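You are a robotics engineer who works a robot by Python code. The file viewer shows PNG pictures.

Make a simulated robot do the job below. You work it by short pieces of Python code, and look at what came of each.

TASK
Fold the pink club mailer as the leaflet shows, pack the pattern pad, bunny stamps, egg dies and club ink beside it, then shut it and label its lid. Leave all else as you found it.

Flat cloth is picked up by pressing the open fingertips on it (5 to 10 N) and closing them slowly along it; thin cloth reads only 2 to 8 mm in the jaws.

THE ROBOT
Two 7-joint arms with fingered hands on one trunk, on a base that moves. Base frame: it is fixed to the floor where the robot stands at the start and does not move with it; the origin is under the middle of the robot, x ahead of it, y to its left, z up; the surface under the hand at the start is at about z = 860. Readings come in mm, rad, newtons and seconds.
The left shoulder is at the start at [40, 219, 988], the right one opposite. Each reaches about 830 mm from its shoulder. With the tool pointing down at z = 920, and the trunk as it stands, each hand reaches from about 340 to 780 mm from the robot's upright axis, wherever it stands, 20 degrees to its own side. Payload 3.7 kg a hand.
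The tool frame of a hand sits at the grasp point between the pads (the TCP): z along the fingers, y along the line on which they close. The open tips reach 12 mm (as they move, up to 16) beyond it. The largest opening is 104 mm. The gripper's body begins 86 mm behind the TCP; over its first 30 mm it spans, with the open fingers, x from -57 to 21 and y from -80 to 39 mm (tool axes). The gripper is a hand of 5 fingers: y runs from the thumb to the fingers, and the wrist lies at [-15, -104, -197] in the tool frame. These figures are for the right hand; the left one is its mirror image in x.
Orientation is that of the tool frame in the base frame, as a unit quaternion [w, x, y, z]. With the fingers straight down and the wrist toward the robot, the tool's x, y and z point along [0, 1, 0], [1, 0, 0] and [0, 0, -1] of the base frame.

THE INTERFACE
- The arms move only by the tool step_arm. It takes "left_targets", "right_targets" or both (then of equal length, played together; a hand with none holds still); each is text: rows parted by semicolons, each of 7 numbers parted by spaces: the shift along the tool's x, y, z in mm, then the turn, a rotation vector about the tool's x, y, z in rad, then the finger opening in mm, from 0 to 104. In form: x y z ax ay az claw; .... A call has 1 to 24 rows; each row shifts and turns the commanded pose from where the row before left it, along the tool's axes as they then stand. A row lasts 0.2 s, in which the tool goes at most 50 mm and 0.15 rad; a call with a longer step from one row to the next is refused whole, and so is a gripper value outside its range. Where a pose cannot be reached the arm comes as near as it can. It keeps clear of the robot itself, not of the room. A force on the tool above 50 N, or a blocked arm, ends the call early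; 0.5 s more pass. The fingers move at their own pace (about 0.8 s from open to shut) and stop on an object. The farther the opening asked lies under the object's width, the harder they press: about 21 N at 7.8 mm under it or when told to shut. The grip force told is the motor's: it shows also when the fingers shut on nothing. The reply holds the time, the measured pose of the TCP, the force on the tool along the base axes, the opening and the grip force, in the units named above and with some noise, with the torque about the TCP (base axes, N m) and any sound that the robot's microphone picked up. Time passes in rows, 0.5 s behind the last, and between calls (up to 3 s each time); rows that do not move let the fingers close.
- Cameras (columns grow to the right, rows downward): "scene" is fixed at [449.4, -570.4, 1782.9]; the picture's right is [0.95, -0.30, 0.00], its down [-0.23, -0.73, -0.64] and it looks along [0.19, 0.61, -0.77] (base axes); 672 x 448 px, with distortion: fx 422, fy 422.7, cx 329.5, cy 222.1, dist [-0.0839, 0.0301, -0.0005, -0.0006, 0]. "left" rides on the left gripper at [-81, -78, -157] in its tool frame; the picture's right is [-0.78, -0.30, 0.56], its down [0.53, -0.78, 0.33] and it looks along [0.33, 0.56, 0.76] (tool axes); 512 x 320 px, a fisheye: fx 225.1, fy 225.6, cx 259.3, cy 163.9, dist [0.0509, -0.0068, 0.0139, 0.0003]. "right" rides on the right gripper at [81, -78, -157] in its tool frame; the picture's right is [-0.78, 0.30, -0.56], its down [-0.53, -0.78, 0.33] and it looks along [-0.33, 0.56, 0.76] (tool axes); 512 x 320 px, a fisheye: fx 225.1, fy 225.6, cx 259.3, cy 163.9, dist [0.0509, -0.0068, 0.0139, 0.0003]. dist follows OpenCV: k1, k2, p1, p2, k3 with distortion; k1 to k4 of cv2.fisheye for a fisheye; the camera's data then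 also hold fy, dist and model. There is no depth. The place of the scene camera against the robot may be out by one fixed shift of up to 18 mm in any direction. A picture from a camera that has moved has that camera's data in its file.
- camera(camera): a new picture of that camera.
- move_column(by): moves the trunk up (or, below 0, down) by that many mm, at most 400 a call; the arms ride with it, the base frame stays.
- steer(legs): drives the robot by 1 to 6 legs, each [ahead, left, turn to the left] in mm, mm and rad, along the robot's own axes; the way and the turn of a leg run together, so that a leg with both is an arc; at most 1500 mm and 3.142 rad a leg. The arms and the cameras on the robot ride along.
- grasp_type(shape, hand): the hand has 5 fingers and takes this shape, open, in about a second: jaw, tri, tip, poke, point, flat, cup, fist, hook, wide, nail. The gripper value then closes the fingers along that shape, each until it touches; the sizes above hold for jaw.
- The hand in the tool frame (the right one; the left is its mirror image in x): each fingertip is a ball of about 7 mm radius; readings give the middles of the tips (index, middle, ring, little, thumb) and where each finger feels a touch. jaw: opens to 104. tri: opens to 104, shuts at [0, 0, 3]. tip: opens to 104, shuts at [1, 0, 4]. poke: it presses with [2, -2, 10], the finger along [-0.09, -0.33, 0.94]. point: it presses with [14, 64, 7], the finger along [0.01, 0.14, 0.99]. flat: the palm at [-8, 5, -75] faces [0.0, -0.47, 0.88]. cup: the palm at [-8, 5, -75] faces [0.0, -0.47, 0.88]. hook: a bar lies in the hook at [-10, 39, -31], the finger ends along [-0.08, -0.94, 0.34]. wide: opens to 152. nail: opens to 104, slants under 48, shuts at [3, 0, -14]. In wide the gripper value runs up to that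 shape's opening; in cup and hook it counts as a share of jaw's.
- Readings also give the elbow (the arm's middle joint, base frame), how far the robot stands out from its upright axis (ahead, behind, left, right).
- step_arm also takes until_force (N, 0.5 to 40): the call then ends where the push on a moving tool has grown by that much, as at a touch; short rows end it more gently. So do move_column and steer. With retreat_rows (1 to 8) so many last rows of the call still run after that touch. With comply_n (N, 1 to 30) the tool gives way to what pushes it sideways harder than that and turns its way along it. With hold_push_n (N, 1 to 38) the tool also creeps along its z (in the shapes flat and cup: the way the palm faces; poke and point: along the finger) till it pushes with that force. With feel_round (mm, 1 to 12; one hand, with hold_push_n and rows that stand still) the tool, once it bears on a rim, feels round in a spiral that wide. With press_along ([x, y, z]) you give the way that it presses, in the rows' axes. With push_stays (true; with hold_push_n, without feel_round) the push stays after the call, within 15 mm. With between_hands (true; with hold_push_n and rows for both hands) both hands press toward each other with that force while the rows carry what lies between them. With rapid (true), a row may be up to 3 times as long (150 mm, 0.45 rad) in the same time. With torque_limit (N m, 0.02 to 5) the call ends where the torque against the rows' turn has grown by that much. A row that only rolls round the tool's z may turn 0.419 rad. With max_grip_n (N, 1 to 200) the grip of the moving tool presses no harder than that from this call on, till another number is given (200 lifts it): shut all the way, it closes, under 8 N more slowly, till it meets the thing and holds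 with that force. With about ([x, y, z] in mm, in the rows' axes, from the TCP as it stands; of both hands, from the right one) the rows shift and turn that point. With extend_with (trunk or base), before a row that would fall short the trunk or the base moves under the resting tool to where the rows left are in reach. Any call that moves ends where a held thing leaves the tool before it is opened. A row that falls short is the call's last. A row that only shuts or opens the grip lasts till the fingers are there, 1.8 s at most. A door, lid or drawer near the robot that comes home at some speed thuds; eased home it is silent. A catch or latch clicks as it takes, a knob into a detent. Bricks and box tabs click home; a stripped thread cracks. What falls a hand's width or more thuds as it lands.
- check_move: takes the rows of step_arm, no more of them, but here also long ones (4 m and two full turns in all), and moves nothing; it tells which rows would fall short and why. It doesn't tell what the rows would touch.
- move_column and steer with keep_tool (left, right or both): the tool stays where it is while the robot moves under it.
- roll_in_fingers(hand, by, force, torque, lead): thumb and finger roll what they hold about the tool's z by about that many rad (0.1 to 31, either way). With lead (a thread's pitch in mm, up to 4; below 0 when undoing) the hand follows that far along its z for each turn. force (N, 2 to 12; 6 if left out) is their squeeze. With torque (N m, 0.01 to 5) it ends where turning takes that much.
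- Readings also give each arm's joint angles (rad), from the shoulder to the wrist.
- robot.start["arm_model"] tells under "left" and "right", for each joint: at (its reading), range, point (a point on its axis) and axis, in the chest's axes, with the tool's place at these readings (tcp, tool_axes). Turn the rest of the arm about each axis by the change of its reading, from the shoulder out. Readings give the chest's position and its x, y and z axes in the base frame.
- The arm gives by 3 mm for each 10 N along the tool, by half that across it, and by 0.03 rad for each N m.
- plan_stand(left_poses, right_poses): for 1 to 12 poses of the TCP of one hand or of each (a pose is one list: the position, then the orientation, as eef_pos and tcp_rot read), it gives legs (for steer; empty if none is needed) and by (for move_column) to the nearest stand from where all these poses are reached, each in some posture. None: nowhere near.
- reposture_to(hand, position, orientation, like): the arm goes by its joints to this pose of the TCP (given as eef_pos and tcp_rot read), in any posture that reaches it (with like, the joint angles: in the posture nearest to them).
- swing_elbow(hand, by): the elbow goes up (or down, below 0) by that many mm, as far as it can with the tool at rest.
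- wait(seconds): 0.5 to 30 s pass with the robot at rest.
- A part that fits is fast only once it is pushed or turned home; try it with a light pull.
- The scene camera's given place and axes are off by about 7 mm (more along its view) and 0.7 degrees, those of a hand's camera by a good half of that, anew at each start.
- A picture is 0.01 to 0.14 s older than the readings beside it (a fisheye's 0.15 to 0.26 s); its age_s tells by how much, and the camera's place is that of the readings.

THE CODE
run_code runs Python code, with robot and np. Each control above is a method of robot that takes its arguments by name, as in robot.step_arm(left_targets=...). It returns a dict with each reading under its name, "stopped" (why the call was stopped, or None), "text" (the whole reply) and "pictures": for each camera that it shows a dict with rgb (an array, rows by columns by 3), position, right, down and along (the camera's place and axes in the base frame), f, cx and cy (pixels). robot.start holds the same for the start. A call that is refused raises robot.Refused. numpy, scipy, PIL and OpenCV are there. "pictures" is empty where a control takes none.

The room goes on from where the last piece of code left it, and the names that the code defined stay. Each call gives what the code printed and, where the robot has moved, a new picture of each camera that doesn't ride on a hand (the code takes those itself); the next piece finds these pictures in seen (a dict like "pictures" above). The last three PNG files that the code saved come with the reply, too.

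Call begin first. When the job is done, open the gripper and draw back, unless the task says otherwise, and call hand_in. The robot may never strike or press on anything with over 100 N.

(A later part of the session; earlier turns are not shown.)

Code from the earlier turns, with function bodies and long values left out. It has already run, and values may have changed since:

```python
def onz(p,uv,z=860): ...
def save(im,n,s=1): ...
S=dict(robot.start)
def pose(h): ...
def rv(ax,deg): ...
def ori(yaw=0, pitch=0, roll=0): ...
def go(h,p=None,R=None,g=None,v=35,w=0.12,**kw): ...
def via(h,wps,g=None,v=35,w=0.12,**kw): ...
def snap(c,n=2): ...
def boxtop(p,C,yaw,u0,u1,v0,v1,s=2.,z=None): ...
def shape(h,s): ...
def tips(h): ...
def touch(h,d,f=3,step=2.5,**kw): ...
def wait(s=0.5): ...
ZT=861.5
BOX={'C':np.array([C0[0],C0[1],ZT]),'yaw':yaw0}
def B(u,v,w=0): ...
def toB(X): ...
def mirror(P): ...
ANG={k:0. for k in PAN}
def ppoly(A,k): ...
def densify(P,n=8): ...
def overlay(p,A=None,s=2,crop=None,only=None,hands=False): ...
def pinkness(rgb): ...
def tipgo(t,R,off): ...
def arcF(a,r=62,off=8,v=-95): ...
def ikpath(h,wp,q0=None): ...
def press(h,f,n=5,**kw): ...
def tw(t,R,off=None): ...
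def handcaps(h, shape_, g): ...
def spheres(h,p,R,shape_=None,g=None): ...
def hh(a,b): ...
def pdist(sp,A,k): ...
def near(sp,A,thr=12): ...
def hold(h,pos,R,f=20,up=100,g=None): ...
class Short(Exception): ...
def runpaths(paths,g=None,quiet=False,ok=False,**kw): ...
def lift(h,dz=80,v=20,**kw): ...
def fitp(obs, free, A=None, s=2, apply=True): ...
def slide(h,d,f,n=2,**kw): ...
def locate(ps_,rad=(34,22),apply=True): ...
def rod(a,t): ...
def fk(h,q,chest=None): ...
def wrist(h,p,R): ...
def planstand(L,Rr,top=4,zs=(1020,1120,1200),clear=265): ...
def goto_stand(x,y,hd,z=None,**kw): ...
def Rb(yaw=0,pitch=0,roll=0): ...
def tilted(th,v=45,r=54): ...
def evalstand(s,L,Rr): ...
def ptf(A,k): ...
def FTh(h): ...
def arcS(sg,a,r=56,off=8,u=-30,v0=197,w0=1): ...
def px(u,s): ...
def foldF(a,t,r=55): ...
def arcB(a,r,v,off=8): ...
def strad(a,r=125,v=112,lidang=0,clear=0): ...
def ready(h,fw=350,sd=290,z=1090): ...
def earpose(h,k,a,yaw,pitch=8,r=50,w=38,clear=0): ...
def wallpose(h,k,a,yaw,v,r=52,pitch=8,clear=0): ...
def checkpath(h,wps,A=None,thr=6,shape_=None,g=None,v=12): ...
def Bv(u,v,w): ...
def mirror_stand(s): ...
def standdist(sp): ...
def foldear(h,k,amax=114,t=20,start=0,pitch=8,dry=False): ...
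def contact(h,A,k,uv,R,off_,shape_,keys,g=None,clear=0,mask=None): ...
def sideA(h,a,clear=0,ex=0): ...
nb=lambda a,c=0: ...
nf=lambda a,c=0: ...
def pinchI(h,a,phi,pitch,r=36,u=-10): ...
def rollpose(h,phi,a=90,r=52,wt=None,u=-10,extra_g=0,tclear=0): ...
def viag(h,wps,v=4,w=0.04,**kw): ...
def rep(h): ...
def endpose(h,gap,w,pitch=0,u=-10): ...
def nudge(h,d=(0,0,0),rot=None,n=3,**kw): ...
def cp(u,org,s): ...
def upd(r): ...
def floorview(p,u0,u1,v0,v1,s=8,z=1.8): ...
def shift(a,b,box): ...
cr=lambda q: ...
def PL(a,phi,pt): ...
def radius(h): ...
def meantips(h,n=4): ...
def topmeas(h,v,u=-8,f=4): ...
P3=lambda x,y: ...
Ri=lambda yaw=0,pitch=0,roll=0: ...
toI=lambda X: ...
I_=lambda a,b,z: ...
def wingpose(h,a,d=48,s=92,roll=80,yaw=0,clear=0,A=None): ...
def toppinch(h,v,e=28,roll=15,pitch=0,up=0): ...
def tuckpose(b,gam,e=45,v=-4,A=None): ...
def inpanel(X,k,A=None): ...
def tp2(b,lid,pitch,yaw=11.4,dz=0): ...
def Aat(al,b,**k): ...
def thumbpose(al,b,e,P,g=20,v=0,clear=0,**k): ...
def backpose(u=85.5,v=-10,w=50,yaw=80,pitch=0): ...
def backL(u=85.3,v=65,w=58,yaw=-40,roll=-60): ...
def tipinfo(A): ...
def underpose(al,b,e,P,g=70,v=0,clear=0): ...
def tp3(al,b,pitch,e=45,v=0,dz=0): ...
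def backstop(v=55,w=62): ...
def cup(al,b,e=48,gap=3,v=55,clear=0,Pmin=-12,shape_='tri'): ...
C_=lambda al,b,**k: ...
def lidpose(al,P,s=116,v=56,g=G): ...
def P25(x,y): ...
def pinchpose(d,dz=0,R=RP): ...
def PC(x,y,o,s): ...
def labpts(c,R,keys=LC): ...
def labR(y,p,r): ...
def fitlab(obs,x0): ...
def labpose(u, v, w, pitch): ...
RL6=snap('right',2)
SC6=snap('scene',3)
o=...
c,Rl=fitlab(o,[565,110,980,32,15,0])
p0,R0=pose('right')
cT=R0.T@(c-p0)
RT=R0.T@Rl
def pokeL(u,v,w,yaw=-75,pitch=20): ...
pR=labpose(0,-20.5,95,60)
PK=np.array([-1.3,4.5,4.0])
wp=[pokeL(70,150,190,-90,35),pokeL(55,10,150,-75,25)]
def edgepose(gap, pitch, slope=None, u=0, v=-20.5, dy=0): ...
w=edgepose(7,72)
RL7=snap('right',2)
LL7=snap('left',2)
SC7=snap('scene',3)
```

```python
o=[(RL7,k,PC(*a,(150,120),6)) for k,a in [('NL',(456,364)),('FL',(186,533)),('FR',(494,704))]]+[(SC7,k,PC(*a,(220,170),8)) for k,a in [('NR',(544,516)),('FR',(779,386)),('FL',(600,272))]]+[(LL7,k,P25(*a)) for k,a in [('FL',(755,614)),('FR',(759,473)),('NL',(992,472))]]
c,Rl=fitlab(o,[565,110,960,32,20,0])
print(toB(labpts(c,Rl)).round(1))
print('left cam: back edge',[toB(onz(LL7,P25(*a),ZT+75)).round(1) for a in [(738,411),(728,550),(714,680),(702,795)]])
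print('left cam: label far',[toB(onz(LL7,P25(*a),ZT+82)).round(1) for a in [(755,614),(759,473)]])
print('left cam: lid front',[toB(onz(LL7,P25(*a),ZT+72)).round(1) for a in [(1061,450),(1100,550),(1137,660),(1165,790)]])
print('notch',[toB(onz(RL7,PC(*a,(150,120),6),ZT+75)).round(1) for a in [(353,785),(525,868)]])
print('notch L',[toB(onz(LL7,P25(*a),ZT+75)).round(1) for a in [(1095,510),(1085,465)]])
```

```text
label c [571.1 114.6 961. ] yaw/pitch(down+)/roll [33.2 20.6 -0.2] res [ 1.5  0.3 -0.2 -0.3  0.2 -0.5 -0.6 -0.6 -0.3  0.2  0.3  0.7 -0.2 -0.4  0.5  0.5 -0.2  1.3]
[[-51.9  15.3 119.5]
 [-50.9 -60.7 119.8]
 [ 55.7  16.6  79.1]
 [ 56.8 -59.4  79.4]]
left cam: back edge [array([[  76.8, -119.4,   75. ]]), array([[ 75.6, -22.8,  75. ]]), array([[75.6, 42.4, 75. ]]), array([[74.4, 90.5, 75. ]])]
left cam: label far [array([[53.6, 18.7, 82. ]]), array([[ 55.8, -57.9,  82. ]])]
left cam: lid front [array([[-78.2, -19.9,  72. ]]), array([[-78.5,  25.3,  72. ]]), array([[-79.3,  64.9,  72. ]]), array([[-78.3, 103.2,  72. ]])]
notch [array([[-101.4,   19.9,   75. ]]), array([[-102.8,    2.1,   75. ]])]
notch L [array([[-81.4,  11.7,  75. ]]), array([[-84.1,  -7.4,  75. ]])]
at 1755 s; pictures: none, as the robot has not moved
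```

```python
w0=edgepose(3,72,u=-3,v=-20)
w1=edgepose(0,70,slope=19.5,u=-3,v=-20)
w2=edgepose(0,66,slope=15.5,u=-3,v=-20)
w3=edgepose(0,61,slope=12,u=-3,v=-20)
for w in (w0,w1,w2,w3): print(toB(w[0]).round(1),near(spheres('right',*w),ANG,15))
via('right',[w0,w1,w2,w3],v=3,w=0.02,ok='lift',until_force=3)
wait(0.5); print(toB(pose('right')[0]),S['right_mean force'],S['right_touch'],toB(tips('right')).round(1))
RL8=snap('right',2); save(RL8['rgb'][120:300,150:330],'r',6)
LL8=snap('left',2); save(LL8['rgb'][100:320,260:480],'l',5)
SC8=snap('scene',3); save(SC8['rgb'][170:290,220:355],'s',8)
```

```text
[-46.3 -19.9 114.2]  | low 28
[-46.6 -19.9 110.4] F 13@[2, -22, -25] | low 32
[-48.6 -19.9 103.7] F 8@[2, -22, -25]; lid 13@[2, -21, -20]; tuck 13@[2, -21, -20] | low 41
[-50.  -19.9  97.9] F 4@[2, -21, -20]; lid 9@[2, -21, -20]; tuck 9@[2, -21, -20] | low 54
R [525.2  88.2 959.5] z [0.74, 0.46, -0.49] y [0.42, 0.25, 0.87] F [-0.6, -0.1, -0.4] w 0.0 gf 5.7 elb [301.6, -328.1, 1013.2]
[-50.5 -19.7  98.3] [0.19, 0.33, 0.04] [[8.5, -0.3, 5.1], [-9.9, 0.5, 4.5], None, None, [-0.7, -0.9, 1.2]] [[ -44.6  -11.5  101.1]
 [ -44.2  -29.2  102.3]
 [-109.1  -44.   125.4]
 [-115.2  -55.6  127.6]
 [ -51.6  -20.8   90.6]]
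at 1759 s; pictures: scene, r.png, l.png, s.png
```

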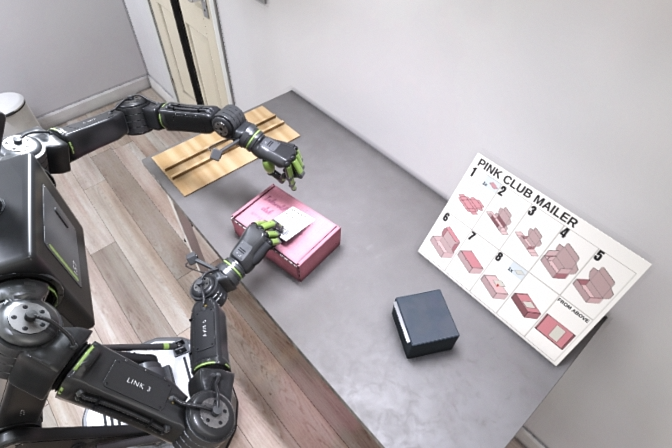

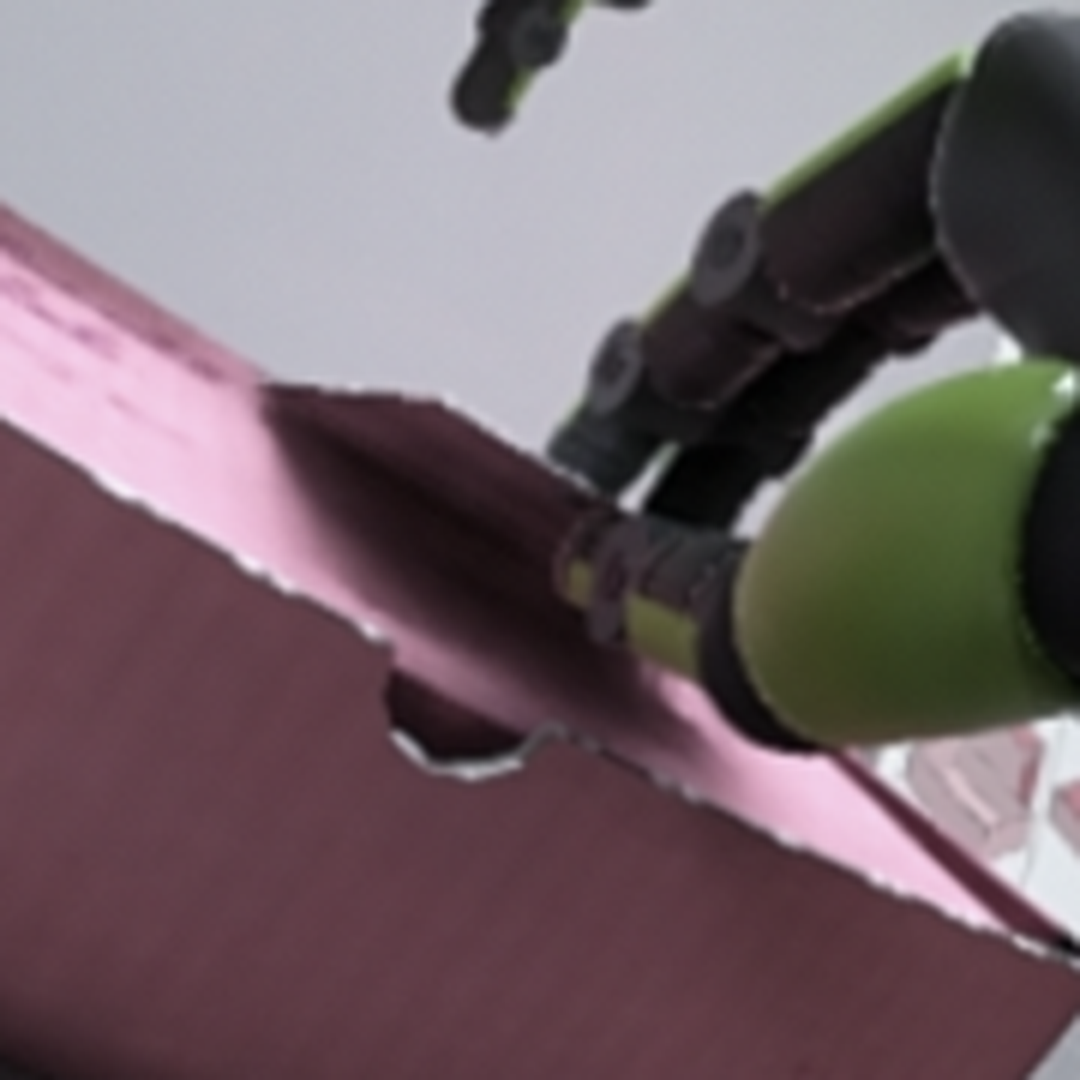

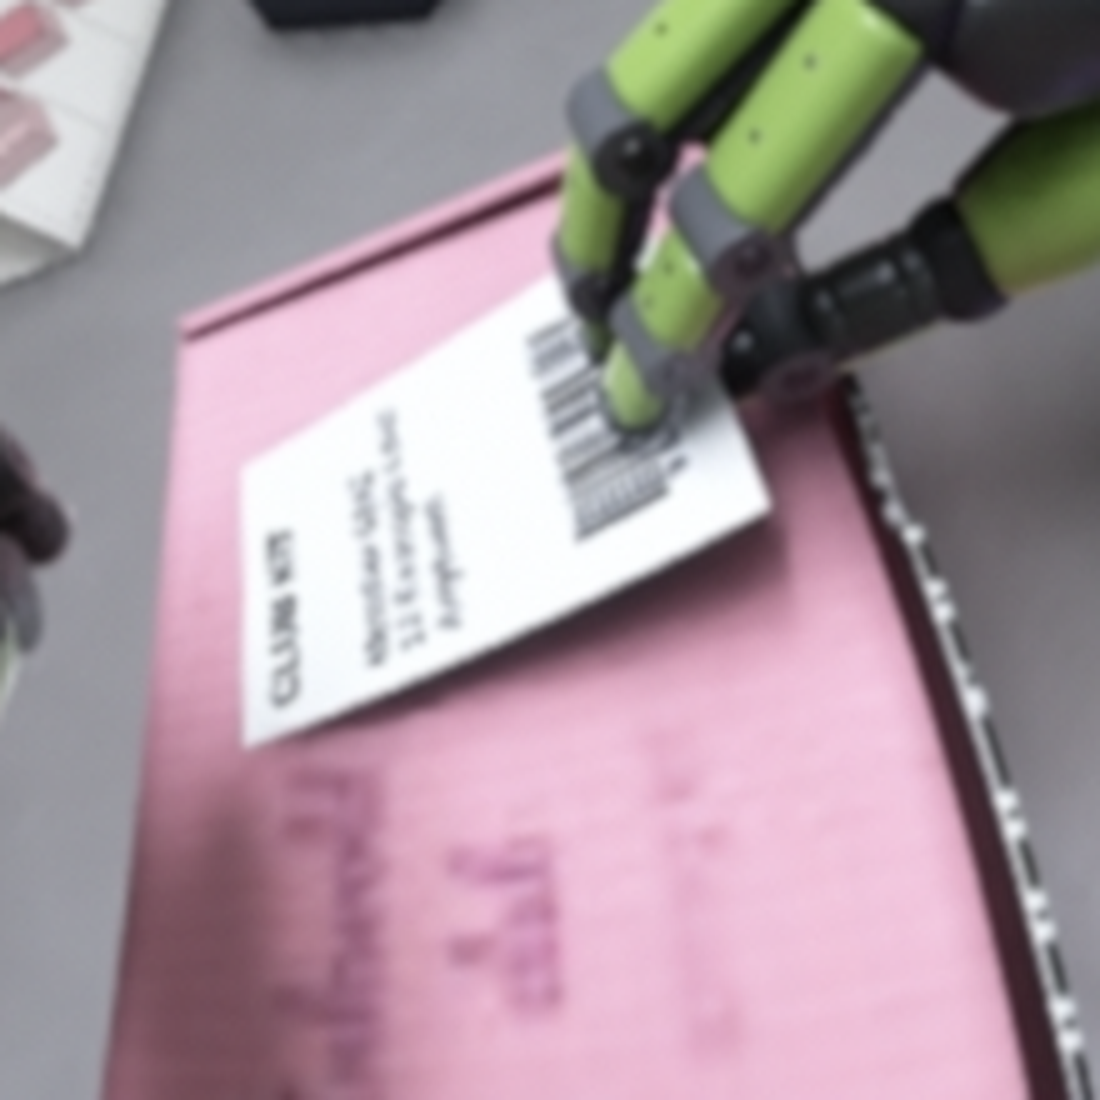

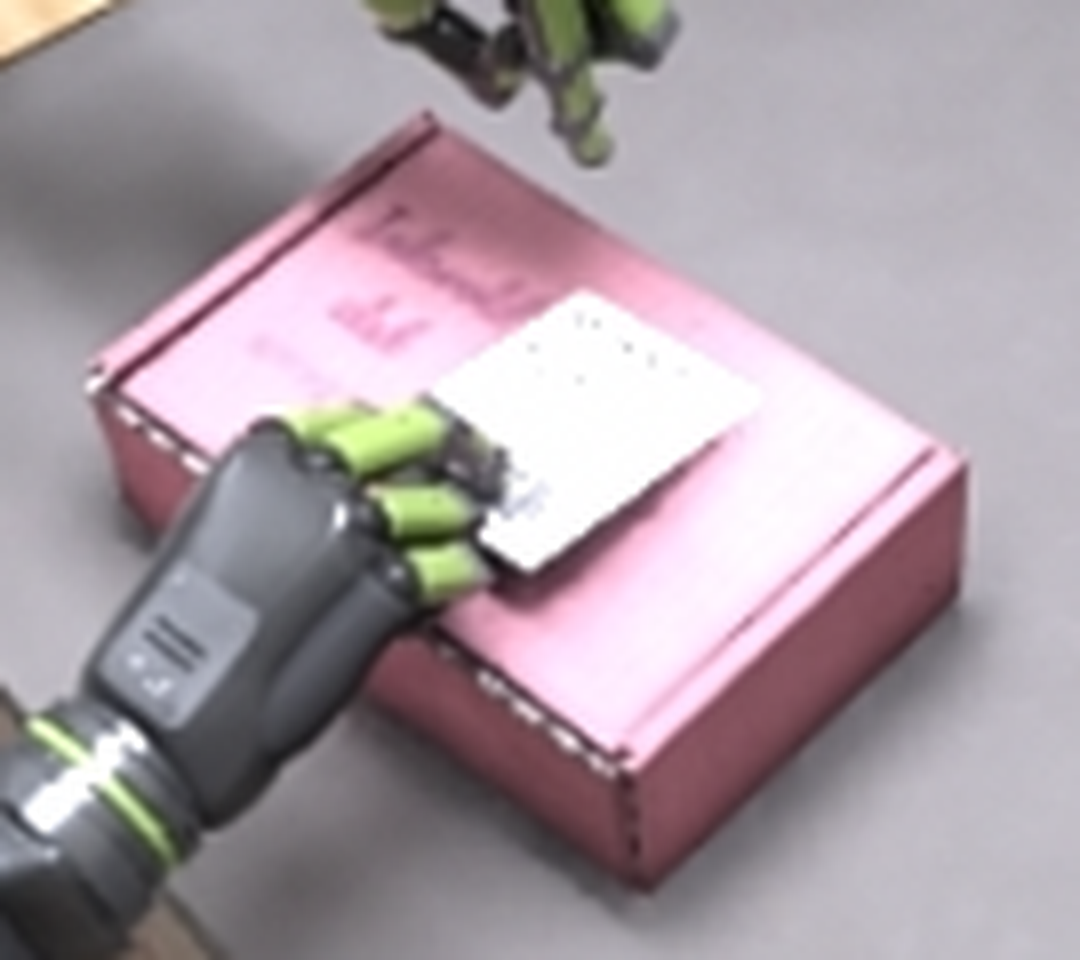

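```python
fe=np.array([toB(onz(LL8,PC(*a,(260,100),5),ZT+75))[0] for a in [(246,750),(241,466)]]); print(fe.round(1))
fs=np.array([toB(onz(SC8,PC(*a,(220,170),8),ZT+75))[0] for a in [(582,288),(763,400)]]); print(fs.round(1))
ue=(fe[:,0].mean()+fs[:,0].mean())/2
via('left',[pokeL(ue-10,-20,112,-75,22),pokeL(ue-10,-20,93,-75,20)],v=15)
wait(0.5); print(toB(tips('left'))[0], S['left_mean force'])
t=toB(tips('left'))[0]
nudge('left',(ue-10-t[0],-20-t[1],0)); wait(0.5); print(toB(tips('left'))[0], S['left_mean force'])
for i in range(10):
    nudge('left',(0,0,-1.2),n=2); wait(0.5)
    print(toB(tips('left'))[0].round(1),S['left_mean force'],S['left_touch'][0] if S['left_touch'] else None)
    if S['left_mean force'][2]>0.9: break
LL9=snap('left',2); save(LL9['rgb'],'l',2.5)
SC9=snap('scene',3); save(SC9['rgb'][170:290,220:355],'s',8)
```

```text
[[ 49.1  21.5  75. ]
 [ 53.3 -55.7  75. ]]
[[ 50.6  21.3  75. ]
 [ 52.8 -56.9  75. ]]
L [601.4 141.1 955.8] z [0.25, -0.23, -0.94] y [0.69, -0.64, 0.34] F [-0.6, 0.7, -0.4] w 0.1 gf 0.0 elb [253.7, 444.4, 1082.1]
[ 39.9 -16.8  91.1] [-0.34, -0.4, 0.03]
[ 41.  -19.6  92.2] [-0.33, 0.09, 0.32]
Traceback (most recent call last):
  File "code216", line 10, in <module>
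    print(toB(tips('left'))[0].round(1),S['left_mean force'],S['left_touch'][0] if S['left_touch'] else None)
                                                                                   ~^^^^^^^^^^^^^^
KeyError: 'left_touch'
at 1764 s; pictures: scene
```

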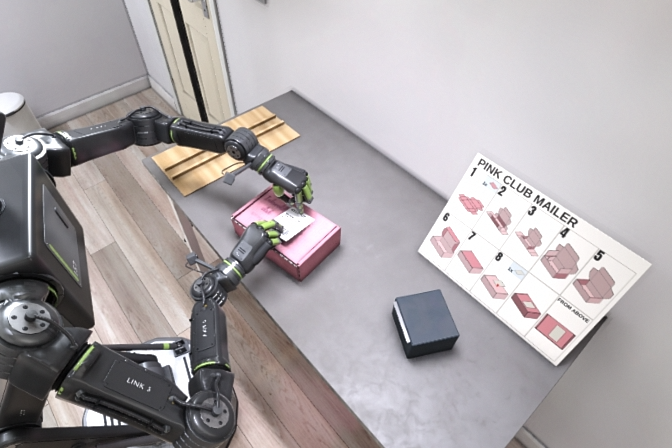

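```python
nudge('right',(3,0,0),rot=rv('z',-1.7),n=4); wait(0.5)
print(toB(pose('right')[0]),S['right_mean force'],S.get('right_touch'))
LL9=snap('left',2); save(LL9['rgb'],'l',2.5)
SC9=snap('scene',3); save(SC9['rgb'][170:290,220:355],'s',8)
save(boxtop(SC9,BOX['C'],BOX['yaw'],-100,100,-140,140,s=4,z=ZT+75),'t',1)
```

```text
[-46.9 -19.5  96.7] [-0.1, -0.19, 0.32] [[6.9, 0.0, 5.7], [-9.5, -0.2, 5.7], None, None, [-1.2, -2.1, -0.2]]
at 1766 s; pictures: scene, l.png, s.png, t.png
```

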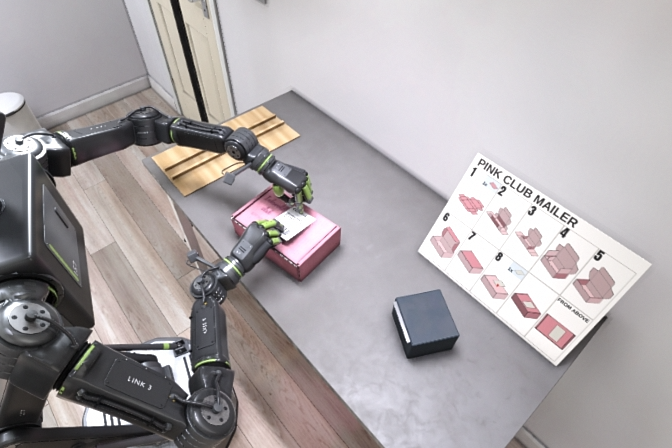

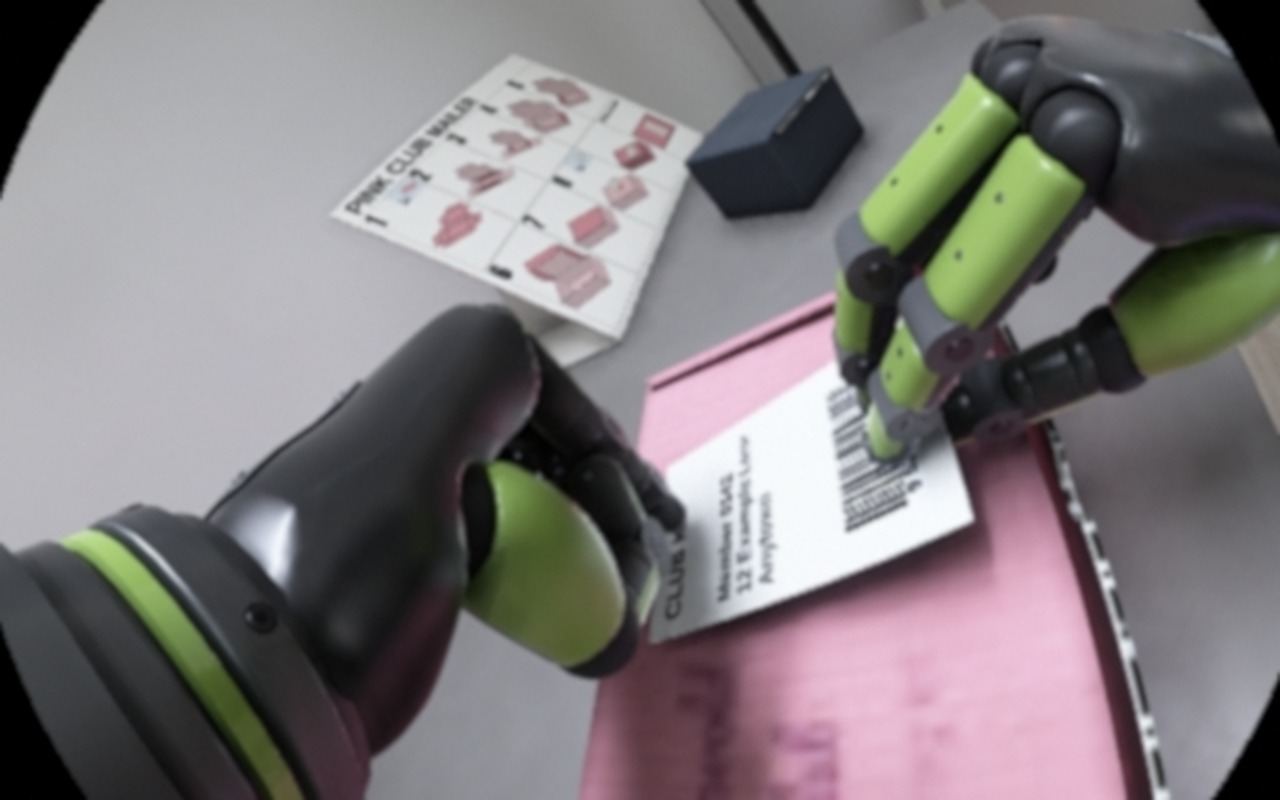

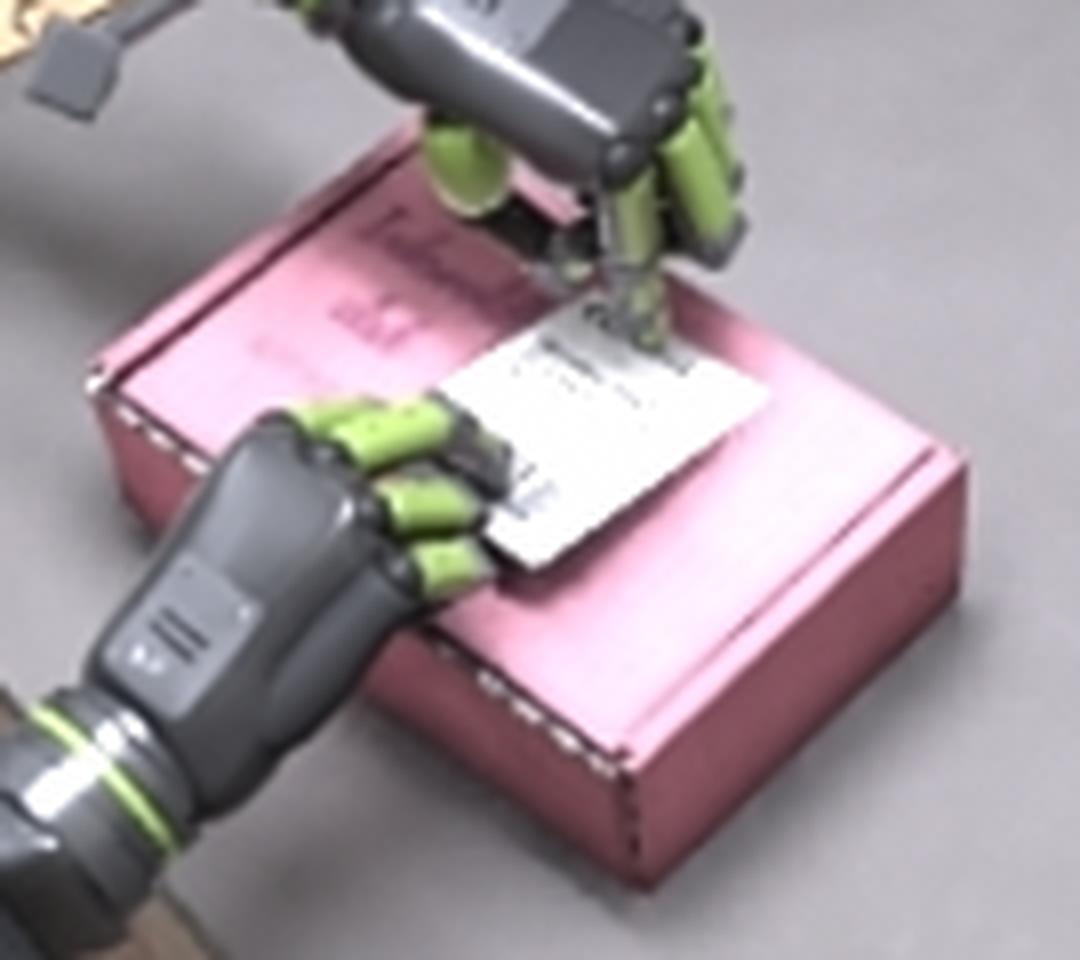

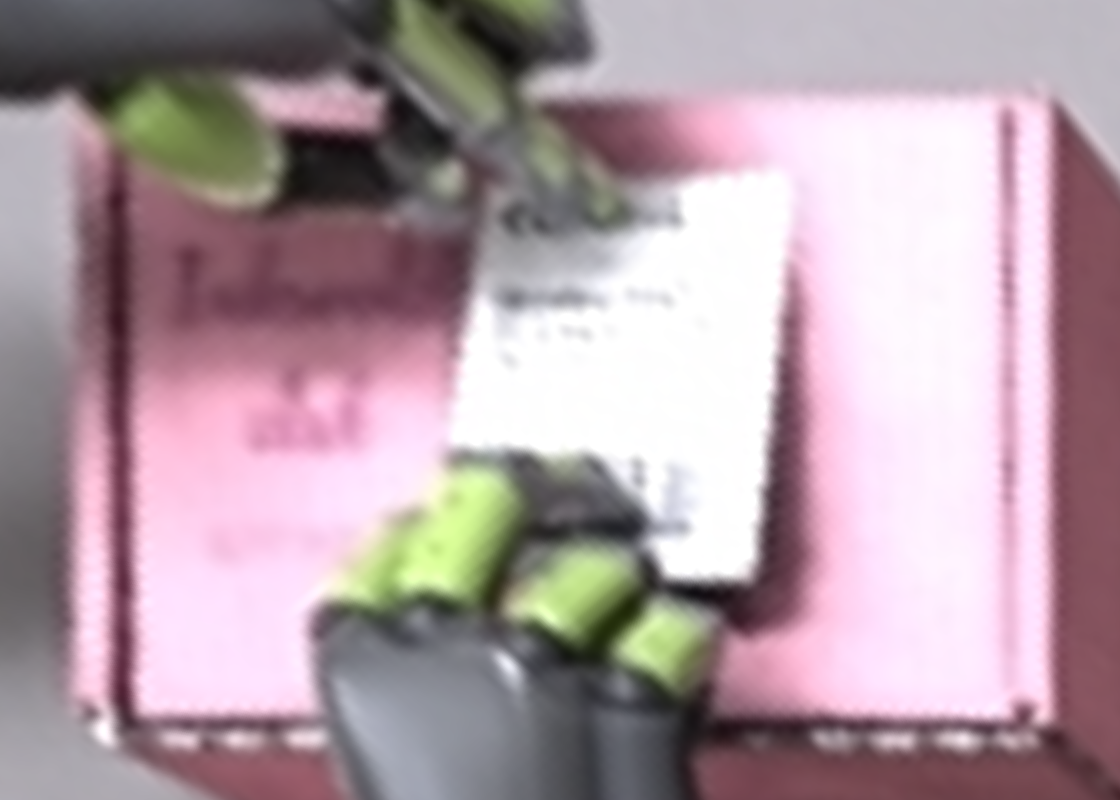

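```python
o=[(SC9,k,PC(*a,(220,170),8)) for k,a in [('NR',(530,574)),('FR',(771,390))]]+[(LL9,k,P25(*a)) for k,a in [('FL',(650,644)),('NL',(973,523))]]
c,Rl=fitlab(o,[565,110,945,32,12,0])
print(toB(labpts(c,Rl)).round(1))
print('left cam: back edge',[toB(onz(LL9,P25(*a),ZT+75)).round(1) for a in [(647,379),(599,682),(580,795)]])
print('left cam: lid front',[toB(onz(LL9,P25(*a),ZT+72)).round(1) for a in [(1045,500),(1085,620),(1125,790)]])
print('FL',toB(onz(LL9,P25(650,644),ZT+75)),'right edge pt',toB(onz(LL9,P25(668,467),ZT+75.5)))
```

```text
label c [568.7 114.6 945.8] yaw/pitch(down+)/roll [33.8 11.5  0.2] res [ 0.5 -0.7  0.4  0.9 -0.3  0.1  0.3  0. ]
[[-56.8  15.9  95.8]
 [-55.1 -60.1  95.6]
 [ 55.9  18.5  72.9]
 [ 57.6 -57.5  72.7]]
left cam: back edge [array([[  76.9, -120.6,   75. ]]), array([[74.9, 31.5, 75. ]]), array([[75. , 71.5, 75. ]])]
left cam: lid front [array([[-75.2,   3. ,  72. ]]), array([[-76.1,  37.4,  72. ]]), array([[-76.6,  76.7,  72. ]])]
FL [[53.8 19.4 75. ]] right edge pt [[ 55.3 -56.4  75.5]]
at 1766 s; pictures: none, as the robot has not moved
```

```python
t=toB(tips('left'))[0]
nudge('left',(46-t[0],-20-t[1],0)); wait(0.5); print(toB(tips('left'))[0], S['left_mean force'])
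for i in range(12):
    nudge('left',(0,0,-1.3),n=2); wait(0.5)
    print(toB(tips('left'))[0].round(1),S['left_mean force'],S.get('left_touch'))
    if S['left_mean force'][2]>0.9: break
print(S['right_mean force'],S.get('right_touch'))
LL9=snap('left',2); save(LL9['rgb'],'l',2.5)
RL9=snap('right',2); save(RL9['rgb'][120:300,150:330],'r',6)
```

```text
[ 46.4 -20.7  91.4] [-0.03, 0.04, 0.3]
[ 46.  -20.9  89. ] [-0.49, 0.14, 0.13] None
[ 46.9 -20.7  88.3] [0.02, -0.07, -0.18] None
[ 45.9 -20.2  87.4] [-0.08, -0.56, -0.04] None
[ 46.3 -18.7  85.4] [-0.21, -0.26, -0.17] None
[ 46.1 -20.1  85.3] [0.01, -0.1, -0.02] None
[ 47.  -20.8  83.7] [-0.1, -0.22, -0.07] None
[ 47.6 -22.8  83.8] [-0.13, 0.06, 1.42] [[-4.9, 3.2, 10.6], None, None, None, None]
[-0.25, 0.02, 0.12] [[8.7, 0.3, 5.2], [-9.2, 0.0, 5.1], None, None, [-0.3, -2.5, -0.5]]
at 1777 s; pictures: scene, l.png, r.png
```

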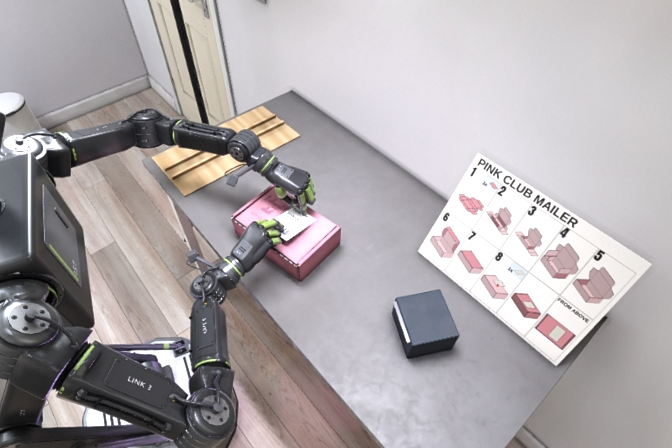

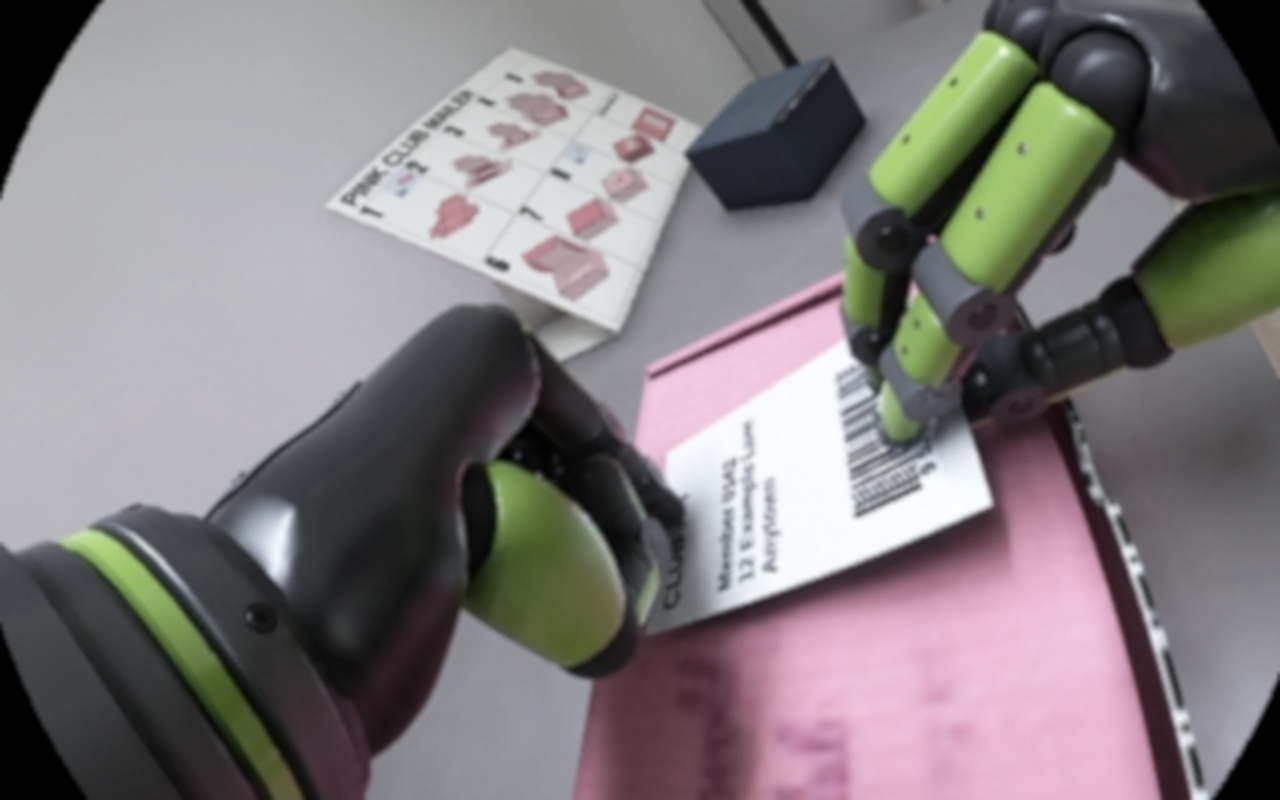

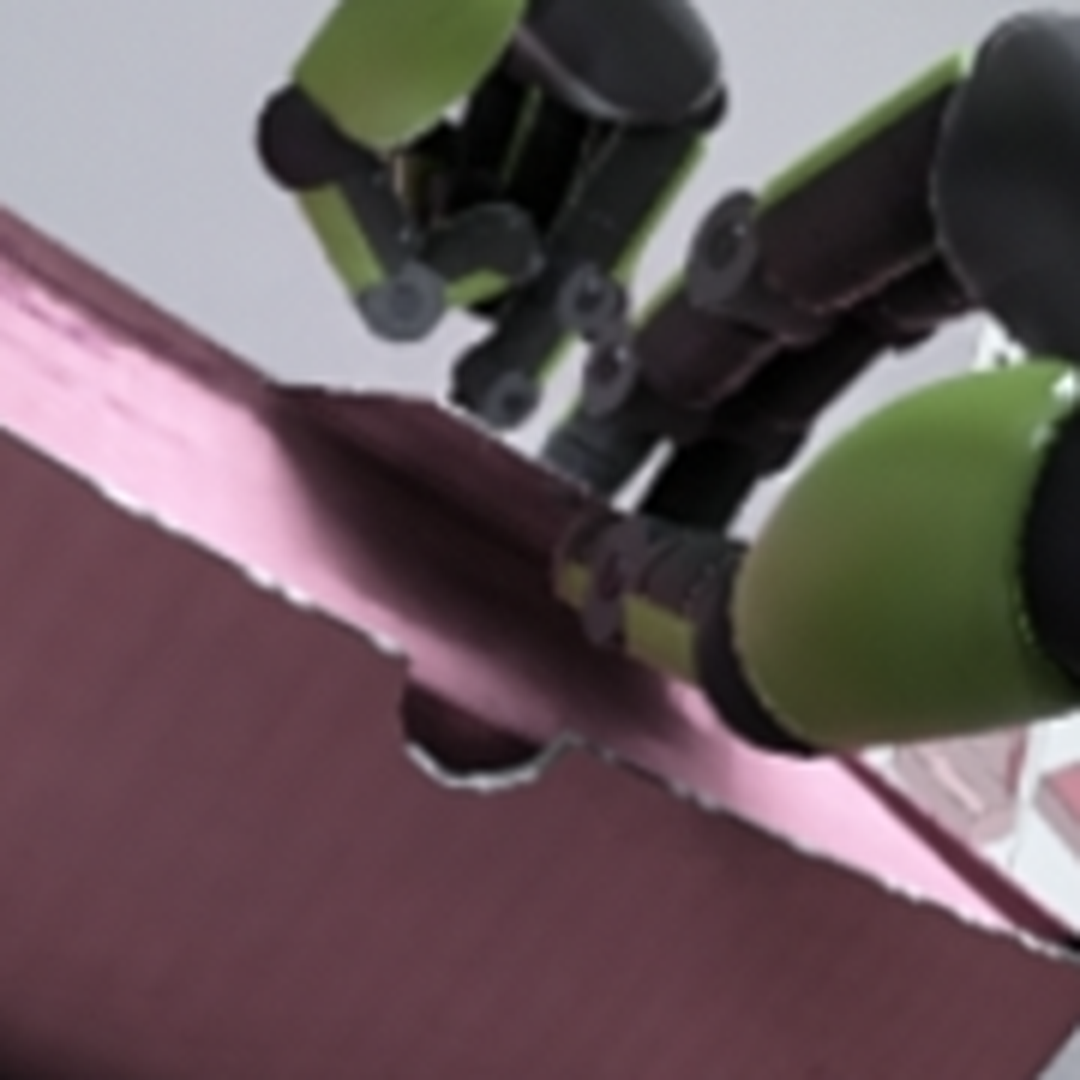

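```python
press('left',1.8,n=5,push_stays=True)
p0,R0=pose('right')
p1=p0+R0[:,1]*3.5
runpaths({'right':[(p0+R0[:,1]*1.7,R0),(p1,R0),(p1,R0),(p1,R0)]},g={'right':[4,8,8,8]},ok='lift')
wait(0.5)
print(toB(tips('right')).round(1),S.get('right_touch'),S['left_mean force'])
p1,R1=pose('right')
go('right',p1+Bv(-28,0,0),R1,v=3,ok='lift',until_force=3)
wait(0.5)
print(toB(tips('right')).round(1),S.get('right_touch'),S['left_mean force'],toB(tips('left'))[0])
LL9=snap('left',2); save(LL9['rgb'],'l',2.5)
RL9=snap('right',2); save(RL9['rgb'][120:300,150:330],'r',6)
SC9=snap('scene',3); save(boxtop(SC9,BOX['C'],BOX['yaw'],-100,100,-140,140,s=4,z=ZT+74),'t',1)
```

```text
L [608.1 140.7 946.8] z [0.26, -0.24, -0.94] y [0.69, -0.63, 0.35] F [0.4, -0.6, 1.6] w 0.1 gf 0.0 elb [256.8, 438.8, 1077.9]
R [529.3  90.8 961.2] z [0.75, 0.44, -0.49] y [0.42, 0.24, 0.87] F [-0.5, -0.5, 0.3] w 5.3 gf 0.0 elb [307.3, -323.9, 1010.7]
[[ -37.4  -10.6  106.3]
 [ -39.1  -28.9  106.5]
 [-105.   -42.1  126.9]
 [-111.4  -53.6  129. ]
 [ -48.8  -18.6   86.7]] None [-0.37, 0.14, 2.45]
R [505.   76.1 959.4] z [0.75, 0.44, -0.49] y [0.42, 0.24, 0.87] F [0.0, 0.1, 0.2] w 7.0 gf 0.0 elb [294.4, -338.0, 1009.1]
[[ -64.6  -10.   105.3]
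 [ -66.5  -28.9  105.8]
 [-126.5  -41.9  118.6]
 [-133.1  -53.   120.8]
 [ -76.8  -18.5   84.9]] None [-0.07, -0.12, 0.88] [ 47.2 -23.1  78.5]
at 1783 s; pictures: scene, l.png, r.png, t.png
```

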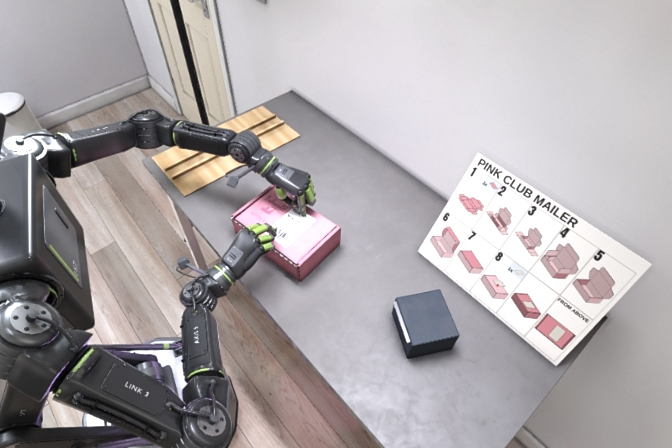

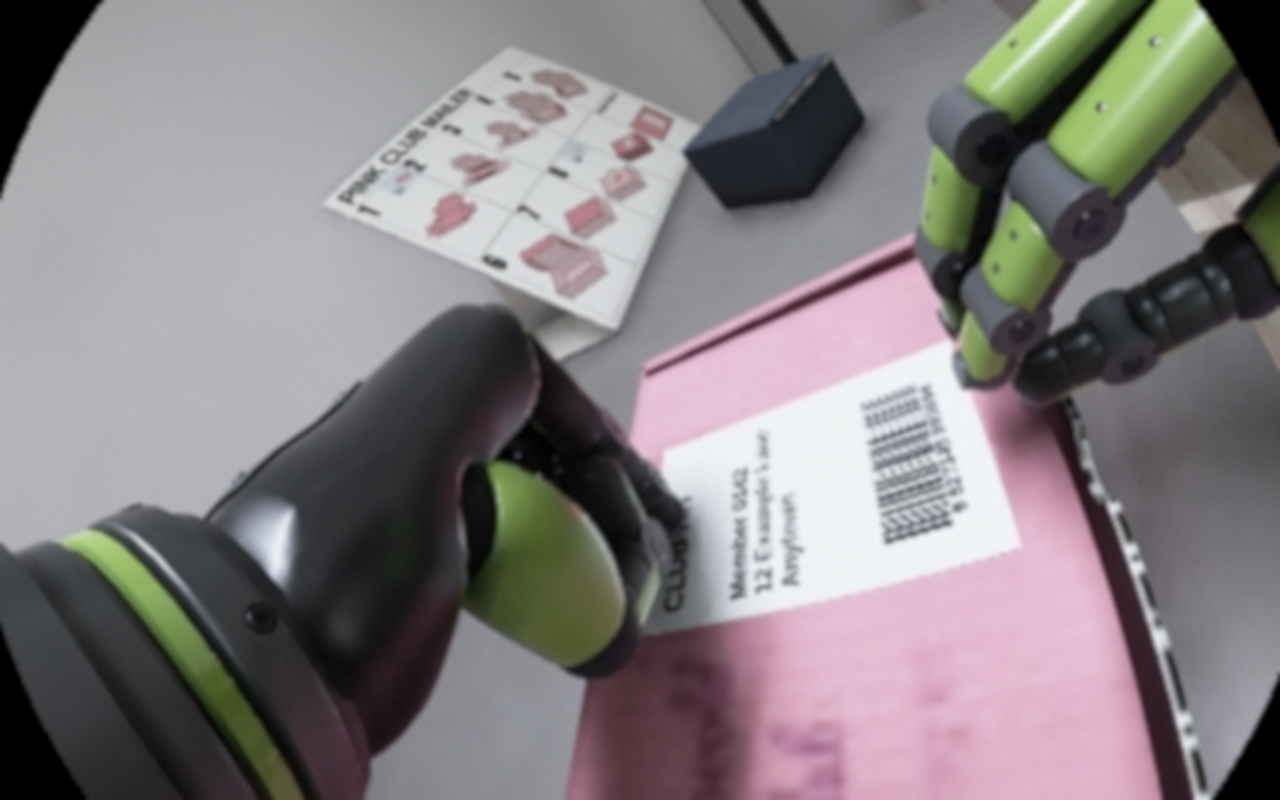

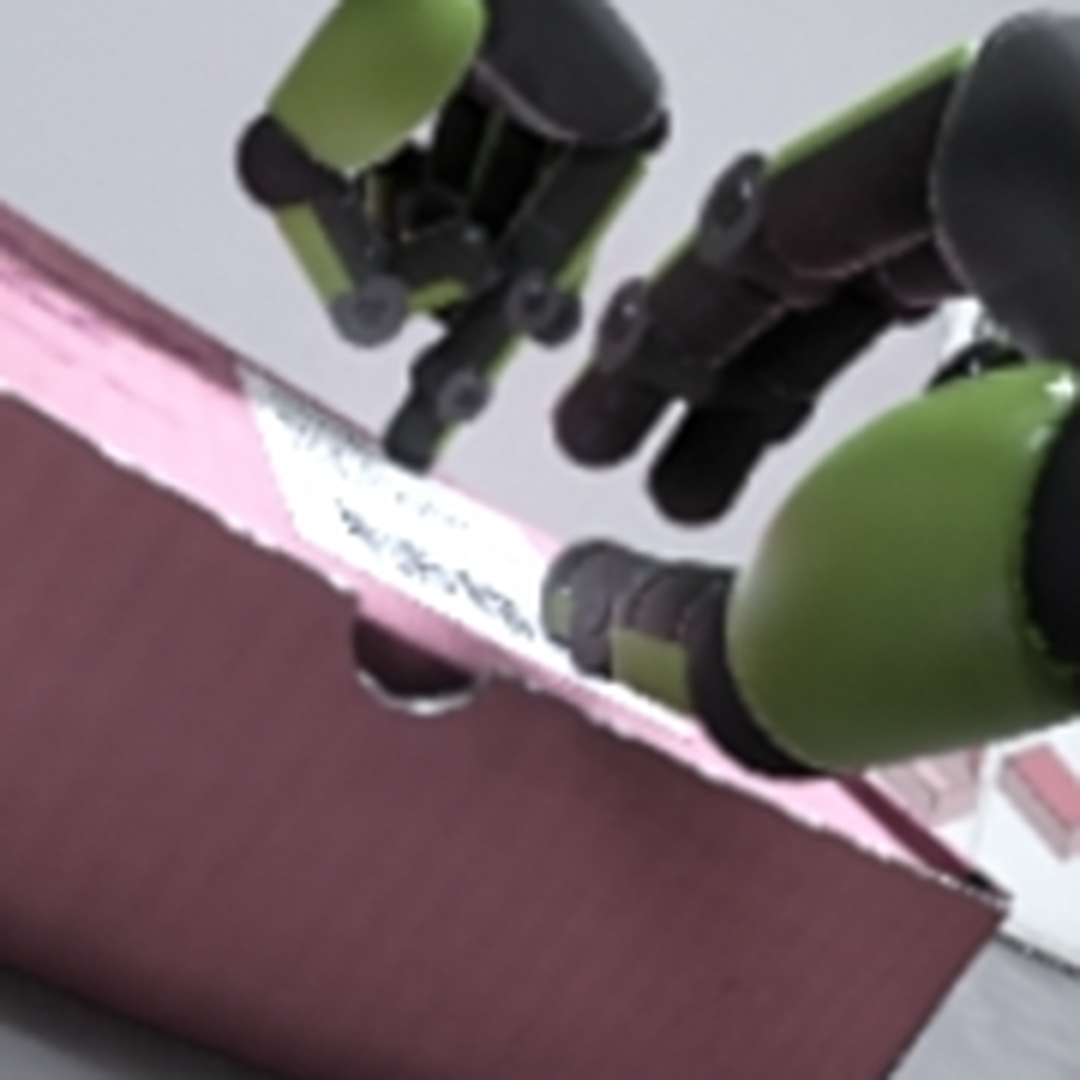

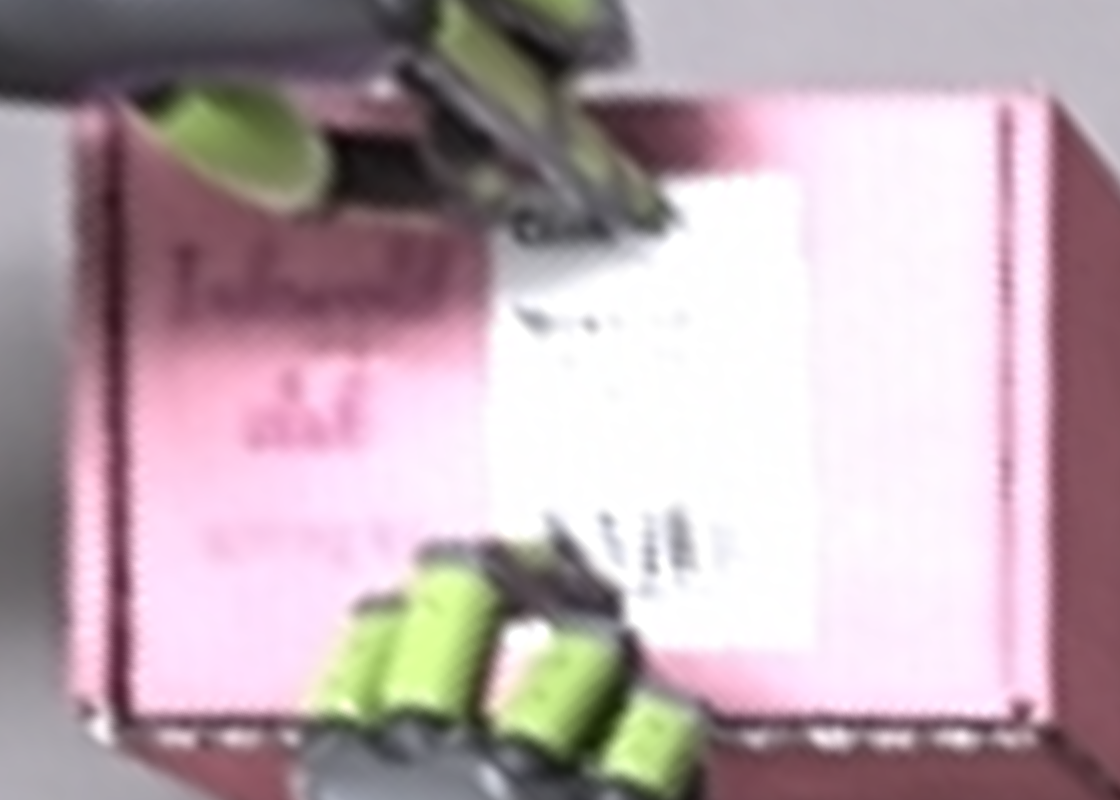

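```python
p1,R1=pose('right')
via('right',[(p1+Bv(-12,0,14),R1),(p1+Bv(-50,-20,60),R1)],v=15)
print(S['left_mean force'])
r=press('left',5,n=10); print(toB(tips('left'))[0].round(1), S['left_mean force'])
def dab(u,v,f=6,n=10,wtop=89):
    t=toB(tips('left'))[0]
    via('left',[pokeL(t[0],t[1],wtop+2,-75,20)],v=6,quiet=True,ok='lift')
    via('left',[pokeL(u,v,wtop+2,-75,20),pokeL(u,v,wtop-3,-75,20)],v=20,quiet=True)
    r=touch('left',[0,0,-16],f=1.5,step=1.5,quiet=True); t0=toB(tips('left'))[0]
    r=press('left',f,n=n); t1=toB(tips('left'))[0]
    print('dab',t0.round(1),'->',t1.round(1),S['left_mean force'])
dab(0,-21,6)
LL9=snap('left',2); save(LL9['rgb'],'l',2.5)
SC9=snap('scene',3); save(SC9['rgb'][170:290,220:355],'s',8)
```

```text
R [ 474.1   31.1 1020.9] z [0.75, 0.44, -0.49] y [0.42, 0.24, 0.87] F [0.3, -0.5, -0.5] w 7.0 gf 0.0 elb [280.3, -386.3, 1047.0]
[-0.07, -0.12, 0.88]
L [610.3 140.7 943.7] z [0.26, -0.24, -0.94] y [0.69, -0.63, 0.35] F [0.4, -0.3, 5.3] w 0.1 gf 0.0 elb [256.0, 434.4, 1077.0]
[ 46.4 -22.   79.8] [0.05, -0.47, 4.33]
  (touch: stopped in row 7 (left)
L [566.6 118.5 943.1] z [0.25, -0.23, -0.94] y [0.69, -0.63, 0.34] F [0.5, -2.1, 6.3] w 0.1 gf 0.0 elb [245.1, 446.7, 1070.2]
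dab [  0.1 -19.2  79. ] -> [-6.1 -6.3 79.8] [1.19, -0.98, 5.53]
at 1795 s; pictures: scene, l.png, s.png
```

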